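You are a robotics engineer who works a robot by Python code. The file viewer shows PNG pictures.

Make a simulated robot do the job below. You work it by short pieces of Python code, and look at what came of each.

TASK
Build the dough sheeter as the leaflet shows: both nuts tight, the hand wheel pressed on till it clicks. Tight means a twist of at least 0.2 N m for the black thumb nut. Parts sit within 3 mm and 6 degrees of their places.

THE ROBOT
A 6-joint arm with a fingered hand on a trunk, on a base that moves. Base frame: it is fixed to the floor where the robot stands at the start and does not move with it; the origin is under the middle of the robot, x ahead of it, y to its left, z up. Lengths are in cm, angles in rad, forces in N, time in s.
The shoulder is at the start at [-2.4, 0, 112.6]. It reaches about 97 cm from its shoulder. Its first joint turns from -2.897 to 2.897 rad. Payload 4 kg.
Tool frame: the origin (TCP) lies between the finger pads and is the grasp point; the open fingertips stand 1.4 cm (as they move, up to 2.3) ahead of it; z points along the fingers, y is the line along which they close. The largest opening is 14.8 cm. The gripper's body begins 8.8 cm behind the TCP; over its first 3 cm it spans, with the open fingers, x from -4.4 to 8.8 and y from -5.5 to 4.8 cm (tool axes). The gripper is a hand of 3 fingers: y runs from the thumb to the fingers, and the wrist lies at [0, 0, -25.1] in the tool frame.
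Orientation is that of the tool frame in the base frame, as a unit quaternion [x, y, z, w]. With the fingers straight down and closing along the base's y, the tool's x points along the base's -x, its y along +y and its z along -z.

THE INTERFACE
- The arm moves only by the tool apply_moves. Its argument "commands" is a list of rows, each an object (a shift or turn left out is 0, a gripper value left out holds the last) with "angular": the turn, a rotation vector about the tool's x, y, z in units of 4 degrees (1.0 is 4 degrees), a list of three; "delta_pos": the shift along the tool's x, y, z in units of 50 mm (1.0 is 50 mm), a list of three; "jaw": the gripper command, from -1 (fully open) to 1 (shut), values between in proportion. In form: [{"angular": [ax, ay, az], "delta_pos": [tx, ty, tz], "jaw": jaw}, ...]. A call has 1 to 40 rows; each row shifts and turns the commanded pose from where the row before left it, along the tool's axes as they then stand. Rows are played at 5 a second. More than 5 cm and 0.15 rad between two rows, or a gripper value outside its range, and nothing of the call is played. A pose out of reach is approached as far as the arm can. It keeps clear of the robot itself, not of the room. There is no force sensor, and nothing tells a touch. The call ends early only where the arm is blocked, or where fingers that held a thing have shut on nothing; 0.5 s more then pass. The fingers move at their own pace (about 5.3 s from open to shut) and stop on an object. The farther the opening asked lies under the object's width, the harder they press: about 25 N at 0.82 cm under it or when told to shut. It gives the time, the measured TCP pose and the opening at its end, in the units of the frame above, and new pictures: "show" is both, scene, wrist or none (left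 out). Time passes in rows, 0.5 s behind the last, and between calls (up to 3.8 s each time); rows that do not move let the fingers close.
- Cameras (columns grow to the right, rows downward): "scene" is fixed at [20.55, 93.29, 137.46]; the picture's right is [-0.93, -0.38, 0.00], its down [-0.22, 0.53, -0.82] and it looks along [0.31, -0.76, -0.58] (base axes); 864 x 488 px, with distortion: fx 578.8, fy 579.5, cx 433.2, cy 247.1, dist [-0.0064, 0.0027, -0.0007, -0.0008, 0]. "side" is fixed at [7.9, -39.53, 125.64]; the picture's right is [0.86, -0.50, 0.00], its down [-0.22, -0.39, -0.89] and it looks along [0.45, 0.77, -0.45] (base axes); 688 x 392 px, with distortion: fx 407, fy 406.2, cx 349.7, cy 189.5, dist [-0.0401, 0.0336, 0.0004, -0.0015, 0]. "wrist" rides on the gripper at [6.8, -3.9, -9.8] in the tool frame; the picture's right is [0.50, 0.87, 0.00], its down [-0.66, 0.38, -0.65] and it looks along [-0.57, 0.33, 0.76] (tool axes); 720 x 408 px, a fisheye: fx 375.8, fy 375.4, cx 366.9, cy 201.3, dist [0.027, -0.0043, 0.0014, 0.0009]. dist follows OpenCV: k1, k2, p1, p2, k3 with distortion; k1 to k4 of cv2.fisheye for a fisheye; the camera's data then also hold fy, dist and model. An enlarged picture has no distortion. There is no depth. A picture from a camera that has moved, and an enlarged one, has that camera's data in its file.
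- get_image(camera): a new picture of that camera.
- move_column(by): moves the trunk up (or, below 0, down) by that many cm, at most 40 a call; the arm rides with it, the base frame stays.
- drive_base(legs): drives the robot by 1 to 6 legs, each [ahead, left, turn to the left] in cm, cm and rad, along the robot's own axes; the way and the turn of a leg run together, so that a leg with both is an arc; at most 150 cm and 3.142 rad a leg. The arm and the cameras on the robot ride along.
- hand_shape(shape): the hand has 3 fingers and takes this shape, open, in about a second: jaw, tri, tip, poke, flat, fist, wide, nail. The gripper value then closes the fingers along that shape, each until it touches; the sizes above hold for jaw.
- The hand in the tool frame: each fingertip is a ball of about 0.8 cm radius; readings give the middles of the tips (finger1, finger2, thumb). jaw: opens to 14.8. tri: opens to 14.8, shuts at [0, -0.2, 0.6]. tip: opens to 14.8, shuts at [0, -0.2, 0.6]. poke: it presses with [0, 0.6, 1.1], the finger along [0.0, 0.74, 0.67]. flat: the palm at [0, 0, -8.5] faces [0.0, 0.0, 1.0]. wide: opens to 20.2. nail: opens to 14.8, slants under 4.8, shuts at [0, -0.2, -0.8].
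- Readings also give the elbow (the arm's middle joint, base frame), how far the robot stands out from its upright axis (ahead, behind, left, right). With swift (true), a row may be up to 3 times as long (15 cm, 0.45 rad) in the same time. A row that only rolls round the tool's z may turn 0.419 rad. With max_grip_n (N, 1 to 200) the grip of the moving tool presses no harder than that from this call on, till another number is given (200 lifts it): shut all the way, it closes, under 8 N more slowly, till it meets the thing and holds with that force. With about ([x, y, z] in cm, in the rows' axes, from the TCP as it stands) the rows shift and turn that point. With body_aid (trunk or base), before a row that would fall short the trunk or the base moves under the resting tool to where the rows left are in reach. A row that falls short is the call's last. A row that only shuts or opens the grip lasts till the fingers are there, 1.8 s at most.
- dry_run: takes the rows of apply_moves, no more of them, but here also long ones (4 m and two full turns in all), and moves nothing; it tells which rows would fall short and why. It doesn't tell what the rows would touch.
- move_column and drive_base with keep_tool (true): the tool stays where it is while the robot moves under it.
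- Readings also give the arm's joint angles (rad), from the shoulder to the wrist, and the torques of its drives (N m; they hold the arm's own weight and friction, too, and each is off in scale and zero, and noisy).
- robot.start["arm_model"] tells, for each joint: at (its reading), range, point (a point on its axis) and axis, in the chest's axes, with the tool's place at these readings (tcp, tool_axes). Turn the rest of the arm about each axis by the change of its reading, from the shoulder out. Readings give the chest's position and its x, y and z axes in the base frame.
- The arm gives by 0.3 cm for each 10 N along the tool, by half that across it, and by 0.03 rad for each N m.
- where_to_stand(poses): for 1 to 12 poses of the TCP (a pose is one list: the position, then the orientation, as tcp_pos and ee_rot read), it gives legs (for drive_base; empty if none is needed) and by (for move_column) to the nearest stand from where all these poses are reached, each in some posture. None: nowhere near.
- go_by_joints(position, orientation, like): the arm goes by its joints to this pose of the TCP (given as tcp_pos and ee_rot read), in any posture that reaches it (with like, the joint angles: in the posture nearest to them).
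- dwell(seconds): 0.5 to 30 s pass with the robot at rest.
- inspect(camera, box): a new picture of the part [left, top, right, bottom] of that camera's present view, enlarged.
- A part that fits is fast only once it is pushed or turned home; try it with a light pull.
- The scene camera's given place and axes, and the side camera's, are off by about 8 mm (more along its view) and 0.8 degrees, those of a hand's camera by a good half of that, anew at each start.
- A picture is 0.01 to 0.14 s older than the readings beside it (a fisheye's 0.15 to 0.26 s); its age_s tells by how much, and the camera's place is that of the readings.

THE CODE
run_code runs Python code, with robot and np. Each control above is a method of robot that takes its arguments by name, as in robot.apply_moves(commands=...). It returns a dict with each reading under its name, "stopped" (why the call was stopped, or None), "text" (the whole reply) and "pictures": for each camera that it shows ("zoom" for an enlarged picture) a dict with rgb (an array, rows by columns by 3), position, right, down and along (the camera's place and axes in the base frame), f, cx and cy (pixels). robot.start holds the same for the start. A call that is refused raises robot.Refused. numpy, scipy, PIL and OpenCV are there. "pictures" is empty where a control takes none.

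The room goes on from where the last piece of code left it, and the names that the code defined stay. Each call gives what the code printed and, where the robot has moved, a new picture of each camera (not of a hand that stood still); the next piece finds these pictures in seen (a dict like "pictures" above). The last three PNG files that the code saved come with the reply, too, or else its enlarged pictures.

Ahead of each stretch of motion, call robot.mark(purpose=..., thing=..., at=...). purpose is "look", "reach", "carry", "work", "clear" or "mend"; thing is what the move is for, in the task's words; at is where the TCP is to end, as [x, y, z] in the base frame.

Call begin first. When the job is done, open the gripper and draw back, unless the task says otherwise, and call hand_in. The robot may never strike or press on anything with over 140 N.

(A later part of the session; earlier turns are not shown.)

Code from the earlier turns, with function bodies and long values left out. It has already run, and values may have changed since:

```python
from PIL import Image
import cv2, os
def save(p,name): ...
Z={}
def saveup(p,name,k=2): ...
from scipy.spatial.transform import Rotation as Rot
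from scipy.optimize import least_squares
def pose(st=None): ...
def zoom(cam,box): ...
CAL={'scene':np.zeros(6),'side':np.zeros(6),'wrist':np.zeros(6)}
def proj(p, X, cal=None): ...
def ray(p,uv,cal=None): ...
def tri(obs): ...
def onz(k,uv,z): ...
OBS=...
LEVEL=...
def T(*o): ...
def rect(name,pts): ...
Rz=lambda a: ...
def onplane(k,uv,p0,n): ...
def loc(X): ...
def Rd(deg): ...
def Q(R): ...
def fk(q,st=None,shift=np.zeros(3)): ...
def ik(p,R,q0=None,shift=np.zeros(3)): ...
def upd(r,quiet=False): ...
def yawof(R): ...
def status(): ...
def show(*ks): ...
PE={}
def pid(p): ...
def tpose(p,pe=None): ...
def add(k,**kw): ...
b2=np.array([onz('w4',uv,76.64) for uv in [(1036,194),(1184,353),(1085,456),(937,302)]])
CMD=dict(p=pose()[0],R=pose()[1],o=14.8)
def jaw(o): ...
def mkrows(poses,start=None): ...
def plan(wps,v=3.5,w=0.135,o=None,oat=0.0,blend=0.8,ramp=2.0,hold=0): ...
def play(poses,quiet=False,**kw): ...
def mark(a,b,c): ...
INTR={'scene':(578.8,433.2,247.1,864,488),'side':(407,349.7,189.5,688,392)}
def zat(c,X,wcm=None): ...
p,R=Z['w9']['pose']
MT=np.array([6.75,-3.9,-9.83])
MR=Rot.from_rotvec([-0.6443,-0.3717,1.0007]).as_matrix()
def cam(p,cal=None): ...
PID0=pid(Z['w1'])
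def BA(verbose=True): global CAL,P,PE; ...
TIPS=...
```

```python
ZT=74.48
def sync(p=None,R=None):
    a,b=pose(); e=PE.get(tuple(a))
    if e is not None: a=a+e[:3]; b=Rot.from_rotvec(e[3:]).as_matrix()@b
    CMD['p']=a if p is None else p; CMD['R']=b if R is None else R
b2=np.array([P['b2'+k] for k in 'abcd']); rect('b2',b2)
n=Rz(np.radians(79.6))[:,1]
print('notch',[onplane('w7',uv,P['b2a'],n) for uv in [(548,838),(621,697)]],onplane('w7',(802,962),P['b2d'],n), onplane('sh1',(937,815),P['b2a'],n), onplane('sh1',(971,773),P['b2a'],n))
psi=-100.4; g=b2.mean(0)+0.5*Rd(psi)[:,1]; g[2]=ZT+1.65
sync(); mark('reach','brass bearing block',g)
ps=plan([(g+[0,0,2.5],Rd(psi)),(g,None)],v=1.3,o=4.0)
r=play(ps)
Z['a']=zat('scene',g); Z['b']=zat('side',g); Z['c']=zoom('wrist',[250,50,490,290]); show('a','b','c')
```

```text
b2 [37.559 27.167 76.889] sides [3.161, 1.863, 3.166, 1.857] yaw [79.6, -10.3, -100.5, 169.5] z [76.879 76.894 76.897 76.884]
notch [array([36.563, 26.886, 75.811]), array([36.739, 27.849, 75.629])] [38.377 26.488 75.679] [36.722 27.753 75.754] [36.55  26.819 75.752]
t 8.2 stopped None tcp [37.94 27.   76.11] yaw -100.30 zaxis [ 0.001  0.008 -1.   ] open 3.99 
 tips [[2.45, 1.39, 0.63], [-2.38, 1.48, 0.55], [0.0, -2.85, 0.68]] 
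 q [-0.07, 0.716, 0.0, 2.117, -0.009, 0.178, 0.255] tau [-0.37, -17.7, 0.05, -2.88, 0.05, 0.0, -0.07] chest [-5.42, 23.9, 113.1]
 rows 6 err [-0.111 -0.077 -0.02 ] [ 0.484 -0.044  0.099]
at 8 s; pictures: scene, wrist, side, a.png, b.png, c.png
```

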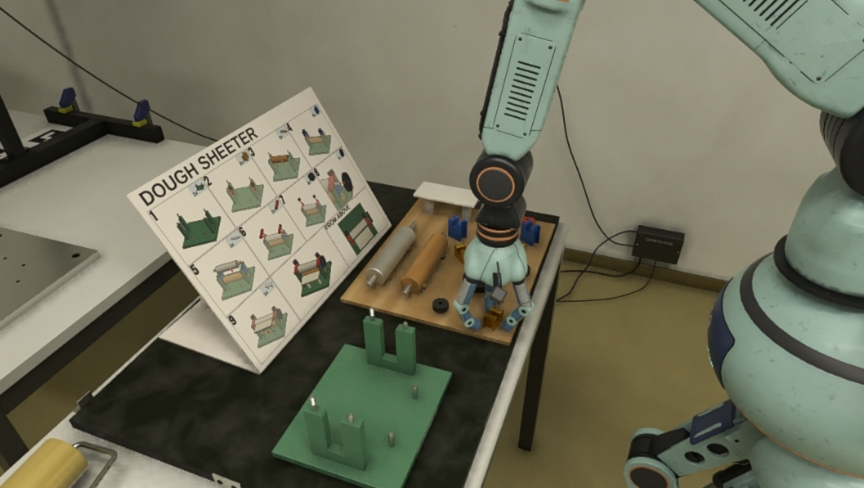

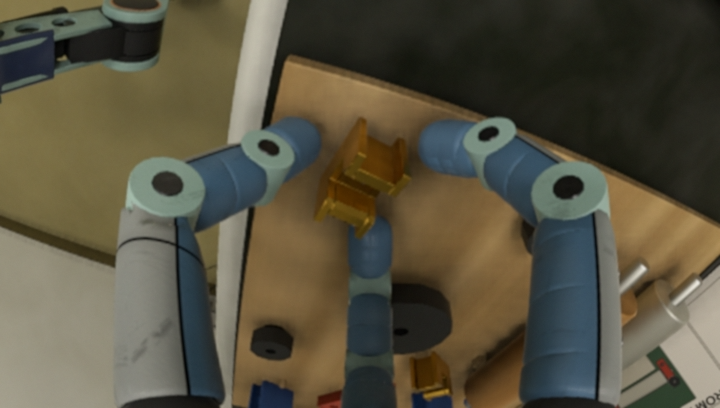

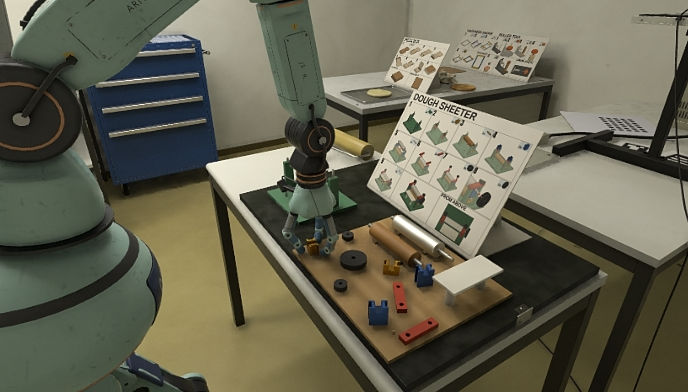

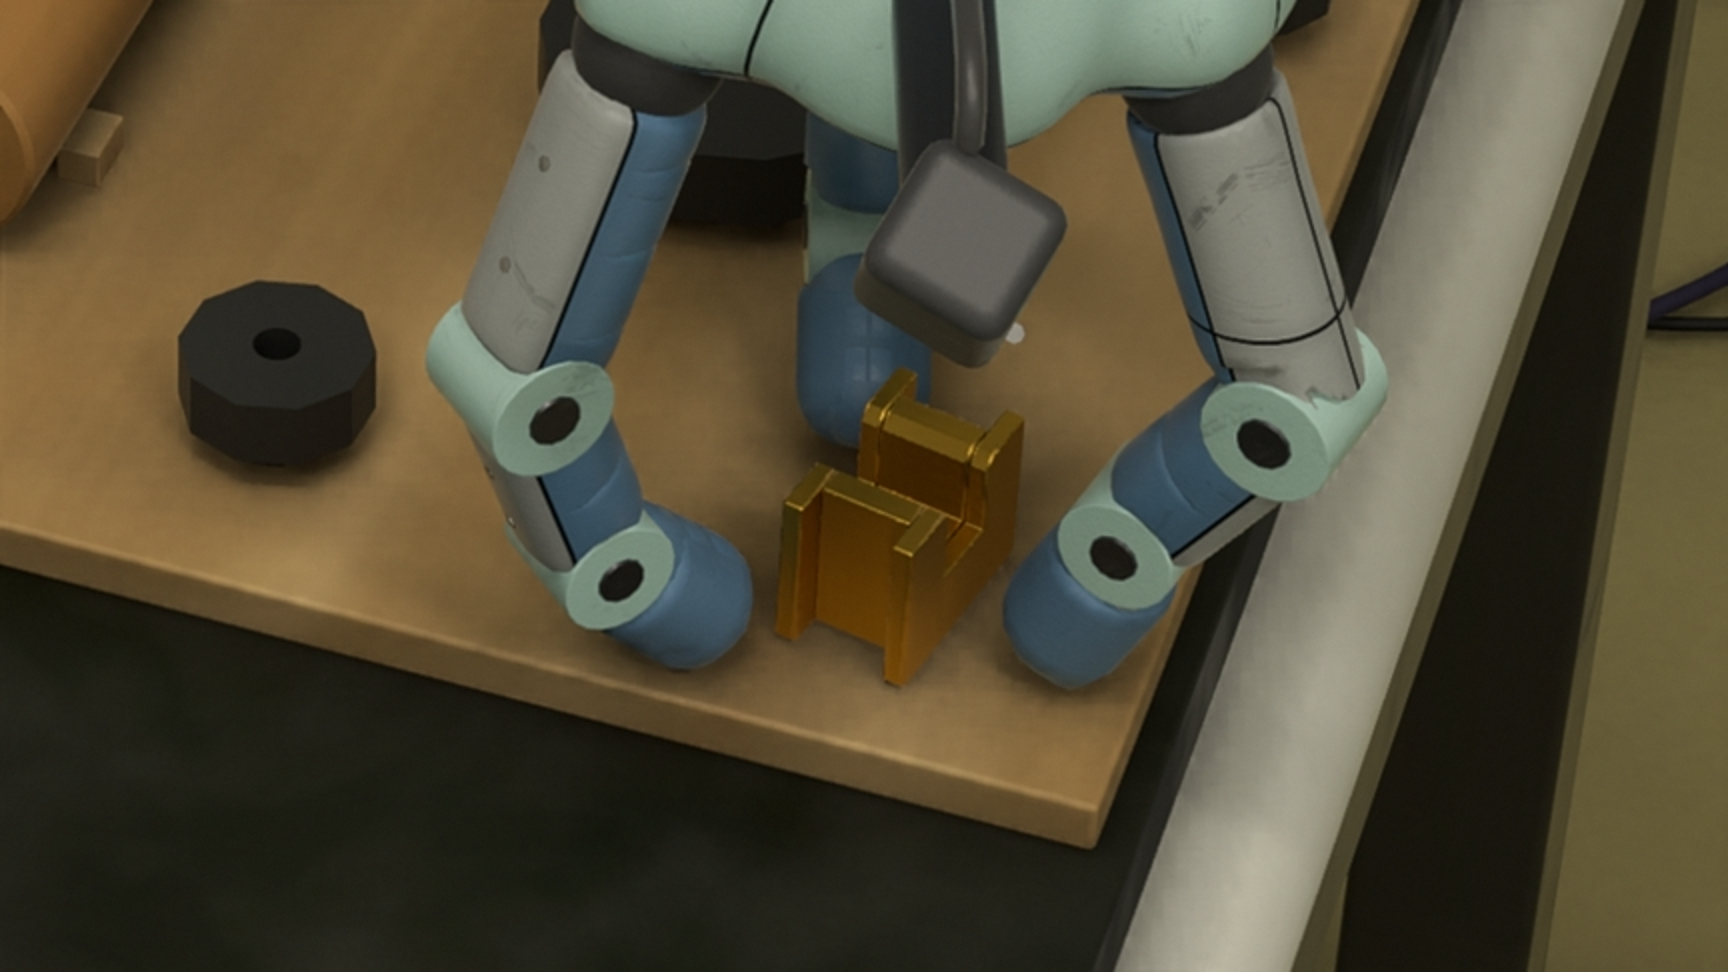

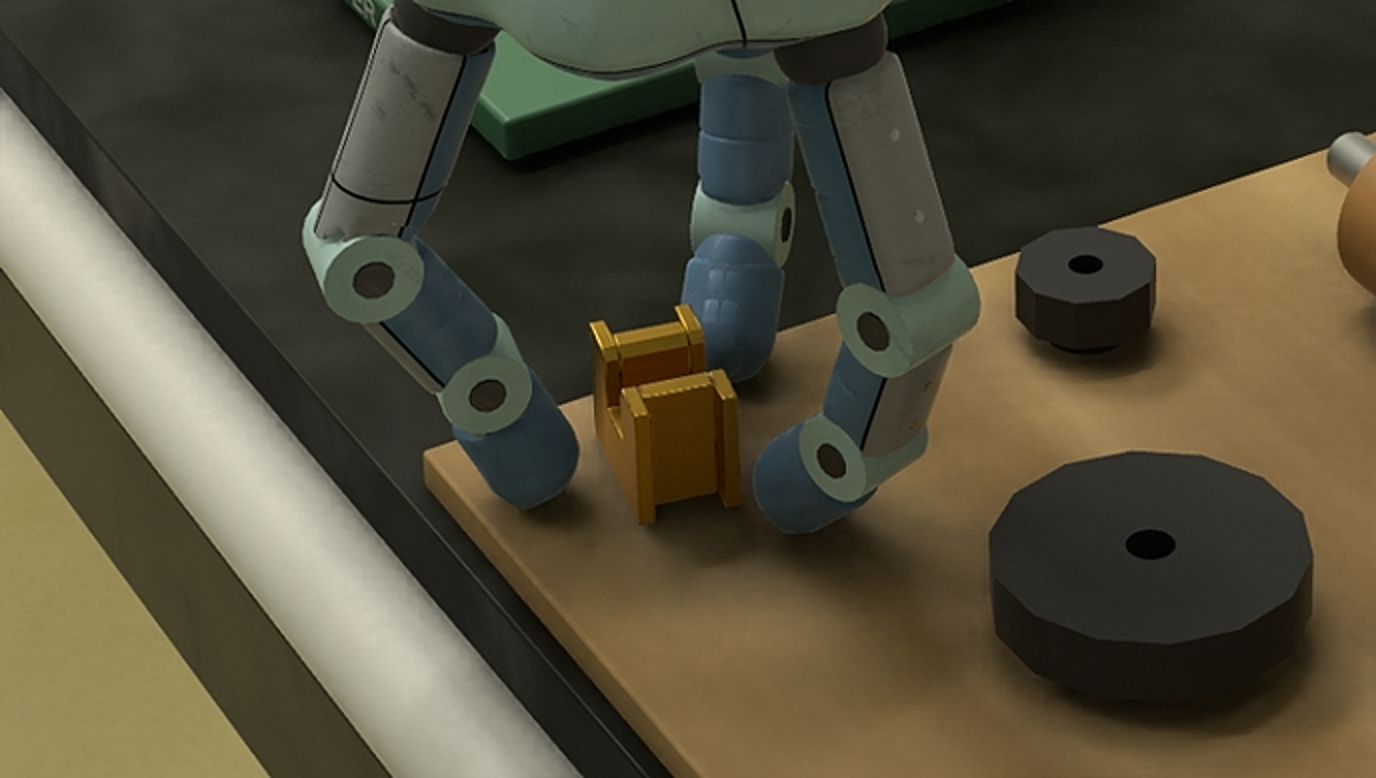

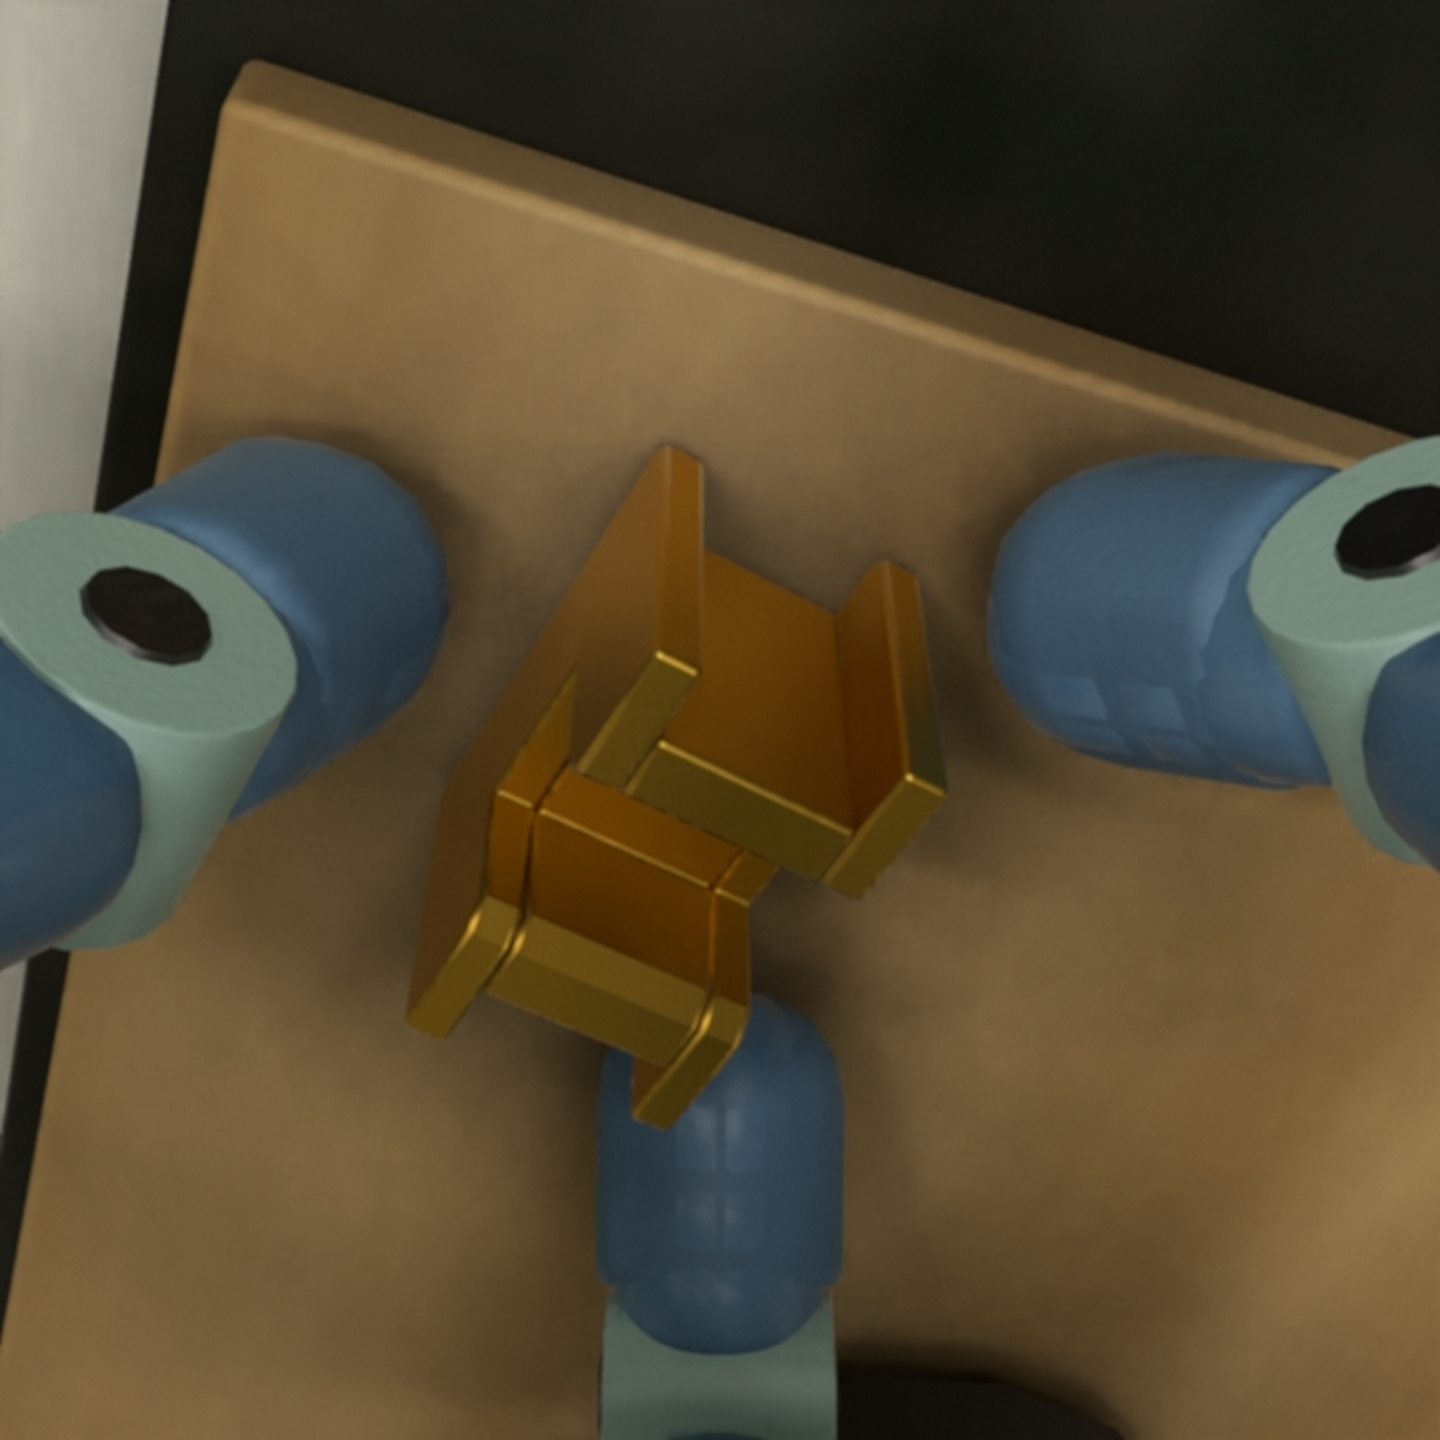

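```python
Z['w10']=Z['c']; add('w10',b2a=(404,1024),b2b=(657,651),b2c=(948,794),b2d=(668,1132),t3=(222,104))
for k in 'abcd': print(proj(Z['w10'],P['b2'+k])-OBS['b2'+k][-1][1])
CMD['p']=CMD['p']-[0.13,0.10,0.03]; CMD['R']=Rot.from_rotvec(np.radians([0.43,-0.03,0.14])).as_matrix()@CMD['R']
def grip(o,n=None,hold=0,quiet=False):
    kw={} if n is None else {'max_grip_n':n}
    r=robot.apply_moves(commands=[{'jaw':jaw(o)}]+[{}]*hold,**kw); upd(r,quiet); return r
r=grip(0,10)
Z['a']=zat('scene',g); Z['b']=zat('side',g); Z['c']=zoom('wrist',[250,50,490,290]); show('b','c')
```

```text
[  7.293 -18.418]
[  6.262 -21.51 ]
[  5.396 -22.573]
[  4.854 -19.975]
t 9.7 stopped None tcp [37.95 27.   76.07] yaw -100.30 zaxis [ 0.001  0.008 -1.   ] open 2.39 
 tips [[1.62, 1.04, 0.55], [-1.35, 0.72, 0.29], [0.05, -1.76, 0.49]] 
 q [-0.07, 0.716, 0.0, 2.117, -0.009, 0.178, 0.255] tau [-0.09, -18.34, -0.05, -2.65, 0.03, 0.07, -0.03] chest [-5.41, 23.9, 113.1]
at 10 s; pictures: scene, wrist, side, a.png, b.png
```

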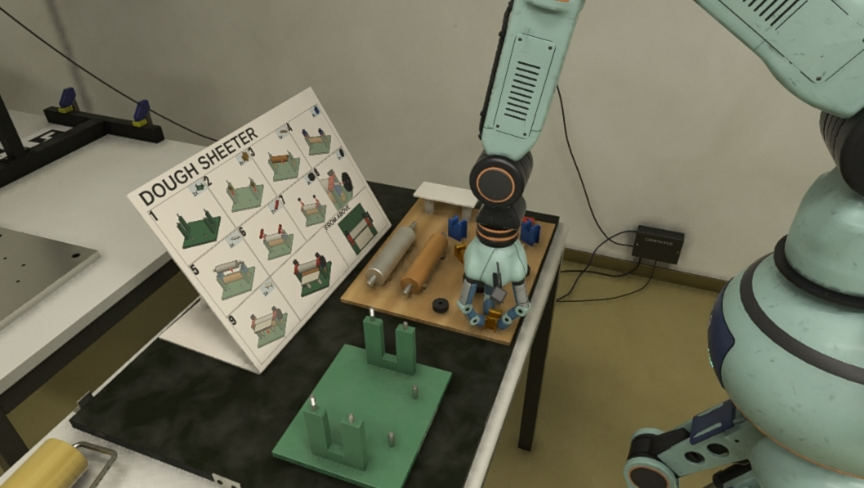

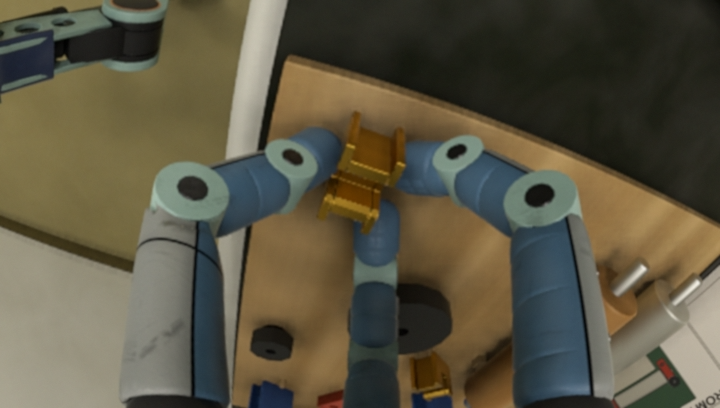

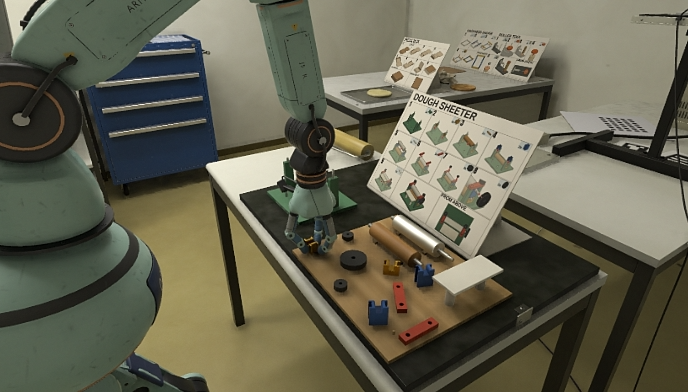

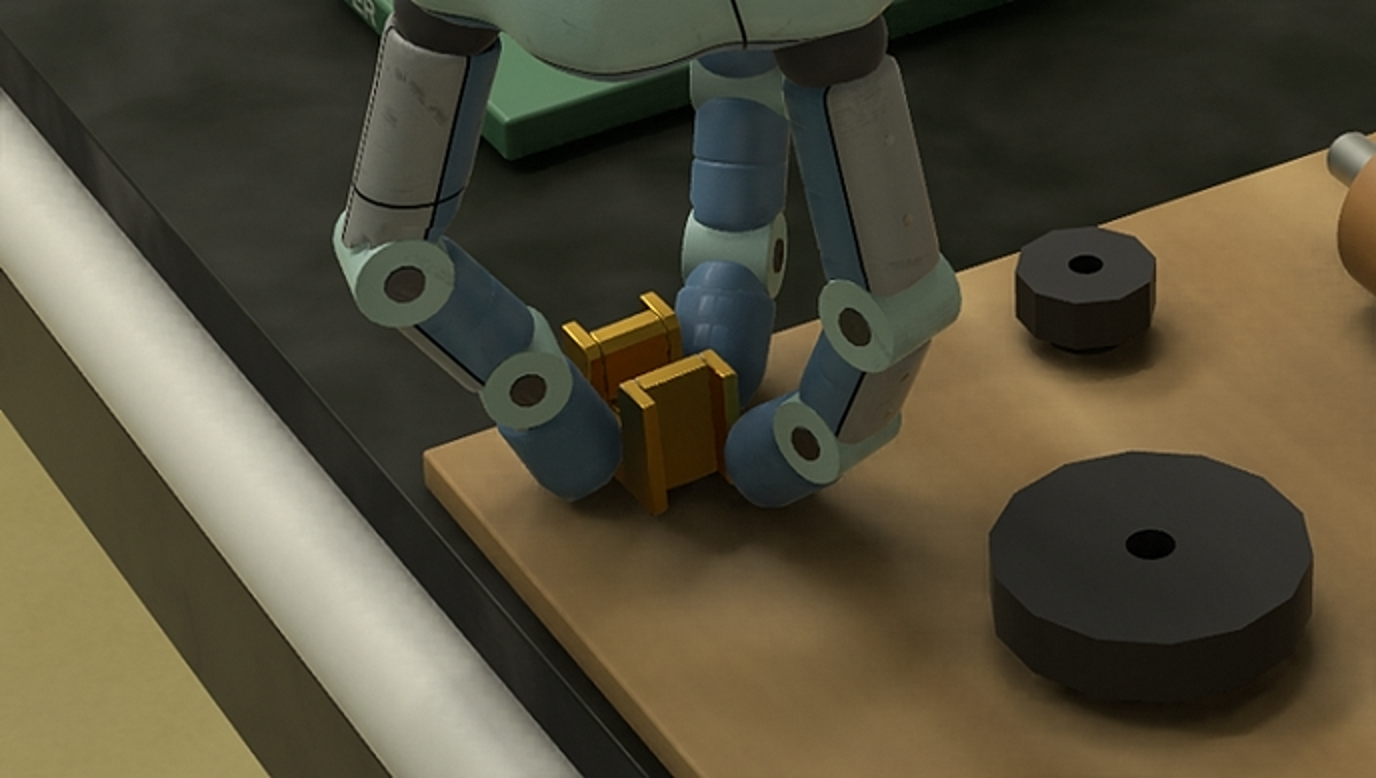

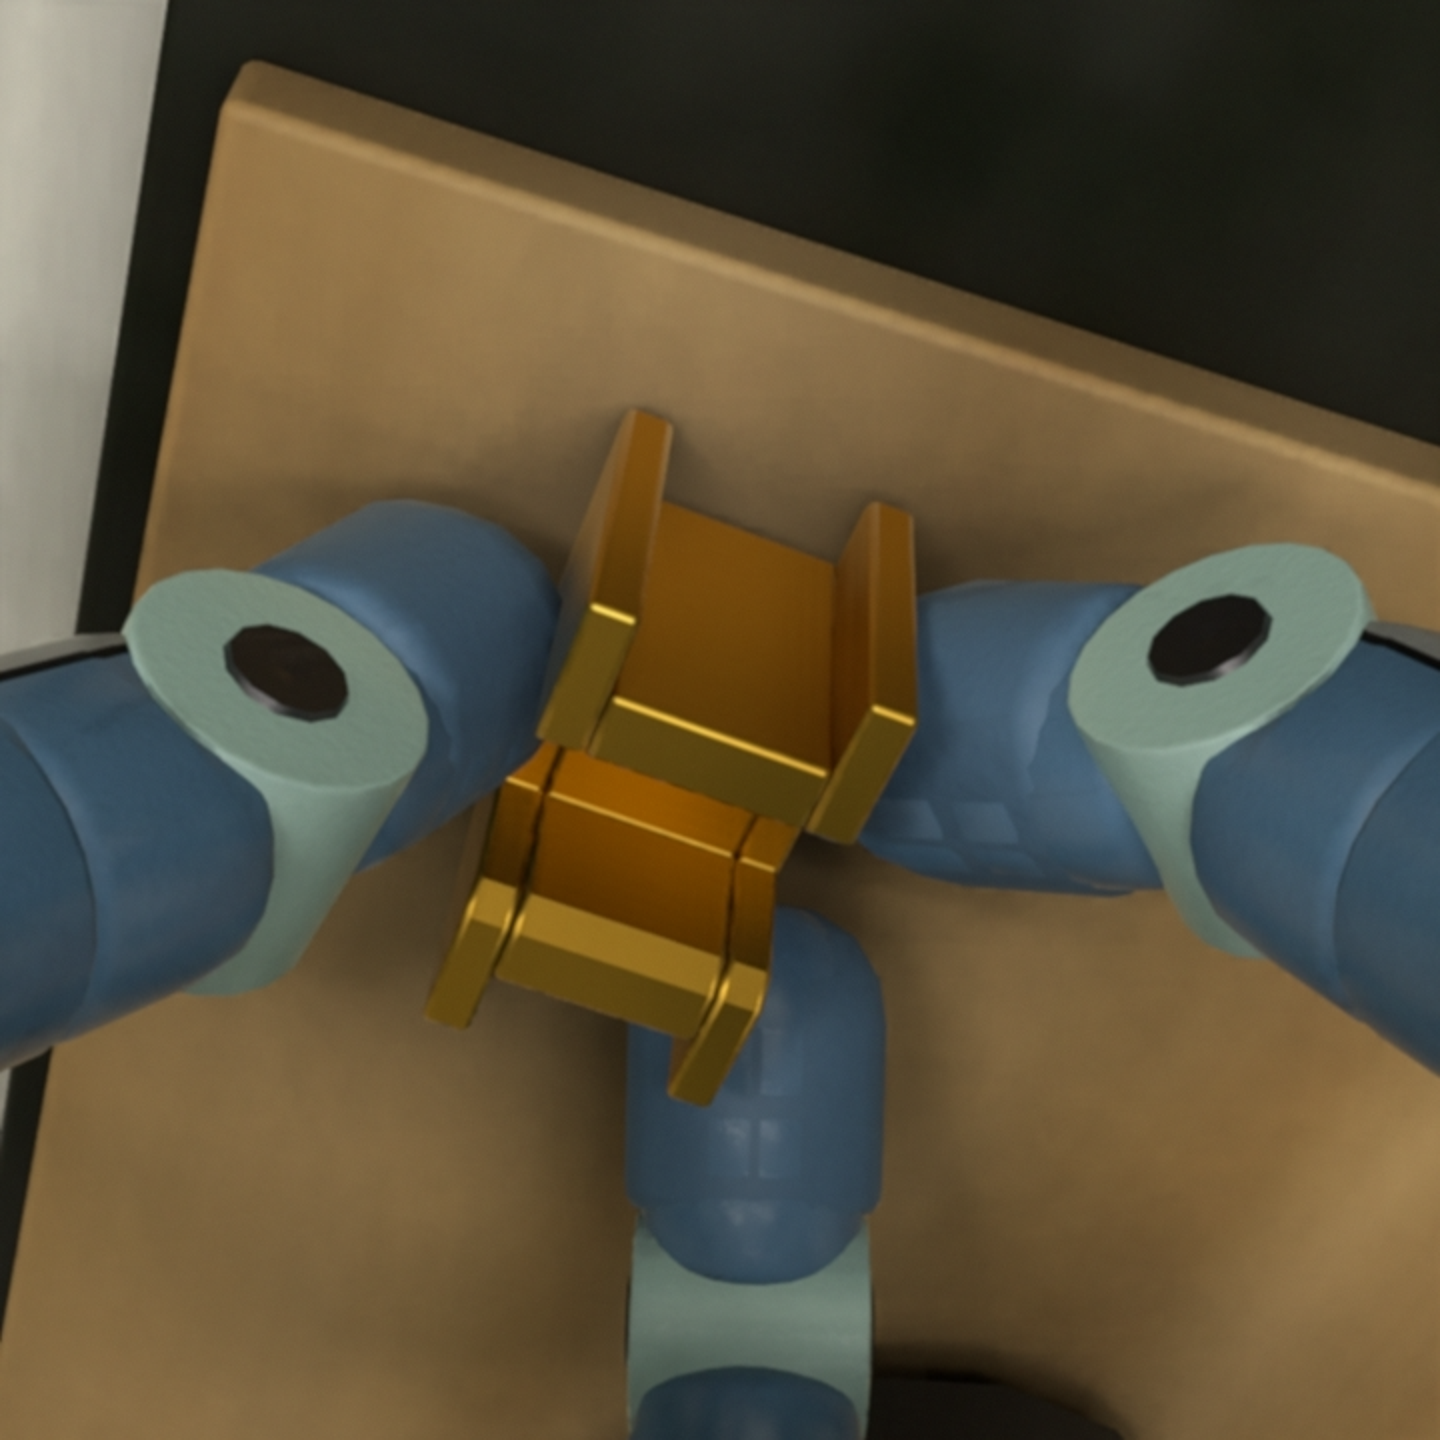

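```python
BA(False)
from scipy.ndimage import map_coordinates, gaussian_filter
def blockmodel(H,notch=1.18):
    L,Tk,t,c,n,ch=1.58,0.93,0.66,1.07,0.56,0.17; S=[]
    for sy in(-1,1):
        y=sy*Tk
        poly=[(-L,0),(L,0),(L,H),(n+ch,H),(n,H-ch),(n,H-notch),(-n,H-notch),(-n,H-ch),(-n-ch,H),(-L,H)]
        for i in range(10):
            a,b=poly[i],poly[(i+1)%10]; S.append(((a[0],y,a[1]),(b[0],y,b[1])))
        for sx in(-1,1):
            S+=[((sx*L,y,H),(sx*L,sy*t,H)),((sx*L,y,0),(sx*L,sy*t,0)),((sx*L,sy*t,0),(sx*L,sy*t,H)),((sx*L,sy*t,H),(sx*c,sy*t,H)),((sx*L,sy*t,0),(sx*c,sy*t,0))]
    for sx in(-1,1): S+=[((sx*c,-t,H),(sx*c,t,H)),((sx*c,-t,0),(sx*c,t,0))]
    B=[]
    for (x,y0,y1) in((L,t,Tk),(L,-Tk,-t),(c,-t,t)):
        B+=[((-x,y0,0),(x,y1,H-notch)),((n+ch/2,y0,0),(x,y1,H)),((-x,y0,0),(-n-ch/2,y1,H))]
    return dict(S=np.array(S,float),B=np.array(B,float),H=H)
def samples(M,o,step=0.08):
    S=M['S'] if 'fn' not in M else np.concatenate([M['S'].reshape(-1,2,3),np.array(M['fn'](o)).reshape(-1,2,3)])
    X=[];D=[]
    for a,b in S:
        l=np.linalg.norm(b-a); m=max(1,int(l/step)); mg=min(0.08/l,0.5)
        for s in np.linspace(mg,1-mg,m): X.append(a+s*(b-a)); D.append((b-a)/l)
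    X=np.array(X);D=np.array(D); vis=np.ones(len(X),bool); d=o-X; d/=np.linalg.norm(d,axis=1)[:,None]
    for lo,hi in M['B']:
        t0=(lo+0.015-X)/d;t1=(hi-0.015-X)/d; a=np.minimum(t0,t1).max(1);b=np.maximum(t0,t1).min(1); vis&=~((b>a)&(b>0))
    return X[vis],D[vis]
def up2(z):
    if '_im' not in z: z['_im']=gaussian_filter(np.sqrt(cv2.resize(z['rgb'].astype(np.float32),None,fx=2,fy=2,interpolation=cv2.INTER_CUBIC).clip(0,255)),(1.2,1.2,0))
    return z['_im']
def app(x,T0): return T0[0]+x[:3], cv2.Rodrigues(np.array(x[3:6],float))[0]@T0[1]
def fitpts(T0,obs,dof=range(6)):
    dof=list(dof)
    def full(y): x=np.zeros(6);x[dof]=y;return x
    def f(y):
        t,R=app(full(y),T0); return np.concatenate([proj(Z[k],t+R@np.array(X,float))-uv for k,X,uv in obs])
    s=least_squares(f,np.zeros(len(dof))); print(' pt rms',np.sqrt(np.mean(s.fun**2)).round(2)); return app(full(s.x),T0)
def fitedge(M,T0,keys,rng=(0.12,0.08,0.05,0.04),dof=range(6),prior=None):
    dof=list(dof); Ti=T0
    def full(y): x=np.zeros(6);x[dof]=y;return x
    for rg in rng:
        dat=[]
        for k in keys:
            z=Z[k]; o=(cam(z)[0]-T0[0])@T0[1]; X,D=samples(M,o); W=T0[0]+X@T0[1].T
            u=proj(z,W); tn=proj(z,W+0.01*D@T0[1].T)-u; tn/=np.linalg.norm(tn,axis=1)[:,None]+1e-12; nn=np.c_[-tn[:,1],tn[:,0]]
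            sc=2*z['f']/np.linalg.norm(o); rp=max(3,rg*sc); s=np.arange(-rp-1,rp+1.01,0.5); im=up2(z)
            pts=u[:,None]+s[None,:,None]*nn[:,None]
            v=np.stack([map_coordinates(im[...,c],[pts[...,1],pts[...,0]],order=1,mode='nearest') for c in range(3)],-1)
            gr=np.linalg.norm(np.gradient(v,axis=1),axis=2)*2; j=(gr*np.exp(-0.3*(s/rp)**2)).argmax(1); gm=gr[np.arange(len(j)),j]
            ok=(gm>0.15)&(j>1)&(j<len(s)-2)&(u[:,0]>5)&(u[:,1]>5)&(u[:,0]<im.shape[1]-5)&(u[:,1]<im.shape[0]-5)
            dat.append((z,X[ok],u[ok]+s[j[ok]][:,None]*nn[ok],nn[ok],np.minimum(gm[ok],0.6)/0.6/max(1,sc*0.012)))
        def f(y):
            t,R=app(full(y),T0); r=[((proj(z,t+X@R.T)-q)*n).sum(1)*w for z,X,q,n,w in dat]
            if prior is not None: r.append(np.r_[t-Ti[0],Rot.from_matrix(R@Ti[1].T).as_rotvec()]/np.array(prior)*5)
            return np.concatenate(r)
        s=least_squares(f,np.zeros(len(dof)),loss='cauchy',f_scale=1.2,x_scale=np.array([1,1,1,.3,.3,.3])[dof]); T0=app(full(s.x),T0)
    print(' edge n',[len(d[1]) for d in dat],'med',np.median(np.abs(s.fun)).round(2)); return T0
def overlay(k,items,name,crop=True):
    z=Z[k]; im=cv2.resize(z['rgb'].astype('uint8'),None,fx=2,fy=2,interpolation=cv2.INTER_CUBIC); U=[]
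    for M,(t,R) in items:
        X,D=samples(M,(cam(z)[0]-t)@R,0.1); U.append(proj(z,t+X@R.T))
    U=np.concatenate(U); lo=np.maximum(U.min(0)-90,0).astype(int); hi=np.minimum(U.max(0)+90,im.shape[1::-1]).astype(int)
    if not crop: lo=np.zeros(2,int);hi=np.array(im.shape[1::-1])
    im=im[lo[1]:hi[1],lo[0]:hi[0]]; s=min(640/im.shape[0],1100/im.shape[1]); im=cv2.resize(im,None,fx=s,fy=s,interpolation=cv2.INTER_CUBIC)
    for u in (U-lo+.5)*s-.5: cv2.circle(im,(int(u[0]*16),int(u[1]*16)),16,(255,0,255),-1,cv2.LINE_AA,4)
    if name: Image.fromarray(im).save(name)
    return im
def overlays(keys,items,name='o.png'):
    ims=[overlay(k,items,None) for k in keys]; h=max(i.shape[0] for i in ims)
    Image.fromarray(np.hstack([np.pad(i,((0,h-i.shape[0]),(0,4),(0,0))) for i in ims])).save(name)
def desc(T0): return np.round(T0[0],3), Rot.from_matrix(T0[1]).as_euler('xyz',degrees=True).round(2)
BR=blockmodel(2.41); H=2.41
cs=lambda H:dict(a=(1.58,-.93,H),b=(-1.58,-.93,H),c=(-1.58,.93,H),d=(1.58,.93,H),b0=(-1.58,-.93,0),c0=(-1.58,.93,0),a0=(1.58,-.93,0),d0=(1.58,.93,0))
C=cs(H); T0=(np.array([37.56,27.17,ZT]),Rz(np.radians(-100)))
Tw=fitpts(T0,[('c',C['a'],(424,1017)),('c',C['b'],(592,603)),('c',C['c'],(917,720)),('c',C['d'],(708,1108)),('c',C['b0'],(630,408)),('c',C['c0'],(912,512))]); print(desc(Tw))
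Tw=fitedge(BR,Tw,['c']); print('wrist',desc(Tw))
Tf=fitedge(BR,Tw,['a','b'],rng=(0.2,0.12,0.08,0.05)); print('fixed',desc(Tf))
overlays(['a','b'],[(BR,Tf)],'a.png'); overlays(['c'],[(BR,Tw)],'b.png')
```

```text
{'scene': array([ 0.263, -0.042,  0.849, -0.004, -0.003,  0.001]), 'side': array([-0.193,  0.192,  0.035,  0.004,  0.005,  0.004]), 'wrist': array([-0.089, -0.131, -0.387, -0.003, -0.002, -0.002])} 43.94800237108997 sd wrist [0.051 0.048 0.056 0.002 0.002 0.003]
[37.94 27.   76.11] [ 0.009  0.028 -0.035] [-0.379  0.343  0.552]
[38.05 27.44 80.95] [-0.037  0.024  0.178] [-1.329 -0.426  0.199]
[ 39.5   -5.21 106.36] [ 0.098  0.191 -0.032] [0.12  1.195 0.432]
[ 39.54  18.78 106.37] [ 0.025 -0.062 -0.048] [-0.11  -0.427 -1.06 ]
 pt rms 1.38
(array([37.609, 27.29 , 74.529]), array([  4.16,  -0.65, -91.06]))
 edge n [351] med 0.71
wrist (array([37.64 , 27.269, 74.529]), array([  5.17,  -1.21, -91.05]))
 edge n [358, 301] med 0.75
fixed (array([37.593, 27.456, 74.63 ]), array([  3.62,  -1.  , -88.59]))
at 10 s; pictures: a.png, b.png
```

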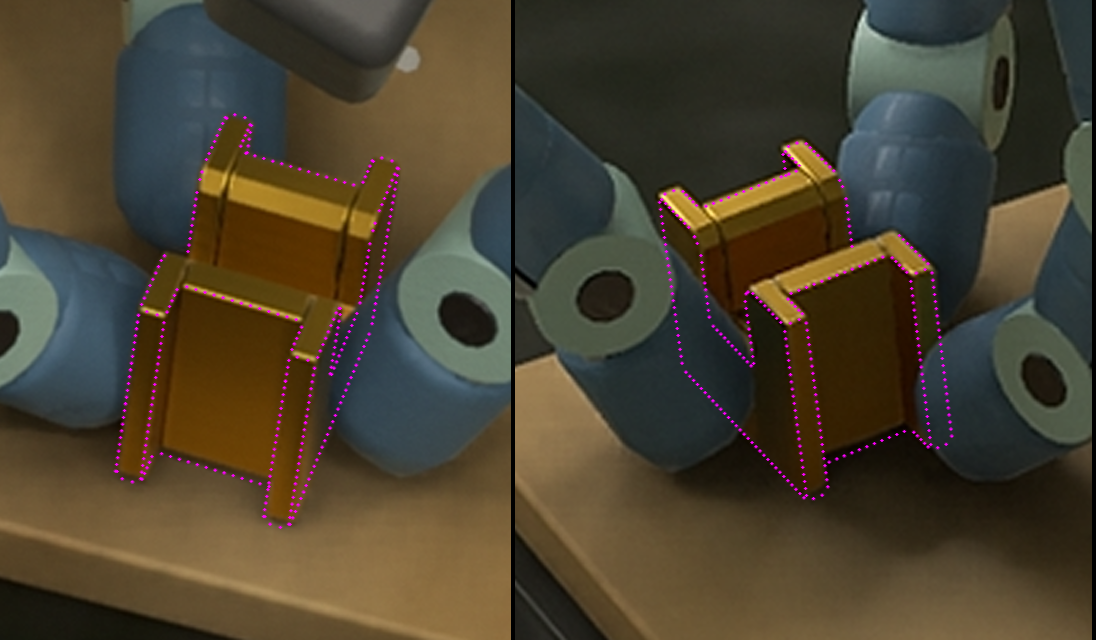

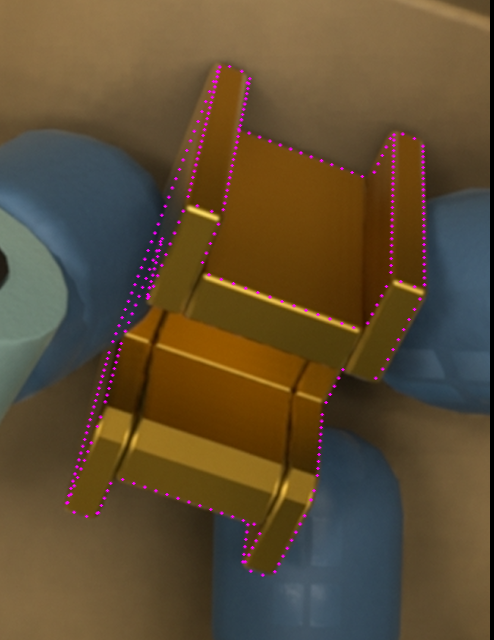

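```python
for k in('w10','c'):
    p,R=Z[k]['pose']; RR=np.stack([Z[k]['right'],Z[k]['down'],Z[k]['along']],1); print((Z[k]['position']-p)@R, Rot.from_matrix(R.T@RR).as_rotvec())
Z['a']=zat('scene',g); Z['b']=zat('side',g); Z['c']=zoom('wrist',[250,50,490,290]); k='c'
p,R=Z[k]['pose']; RR=np.stack([Z[k]['right'],Z[k]['down'],Z[k]['along']],1); print((Z[k]['position']-p)@R, Rot.from_matrix(R.T@RR).as_rotvec())
show('a','b','c')
```

```text
[ 6.891 -3.826 -9.889] [-0.644 -0.373  1.003]
[ 6.891 -3.826 -9.889] [-0.644 -0.373  1.003]
[ 6.891 -3.826 -9.889] [-0.644 -0.373  1.003]
at 10 s; pictures: a.png, b.png, c.png
```

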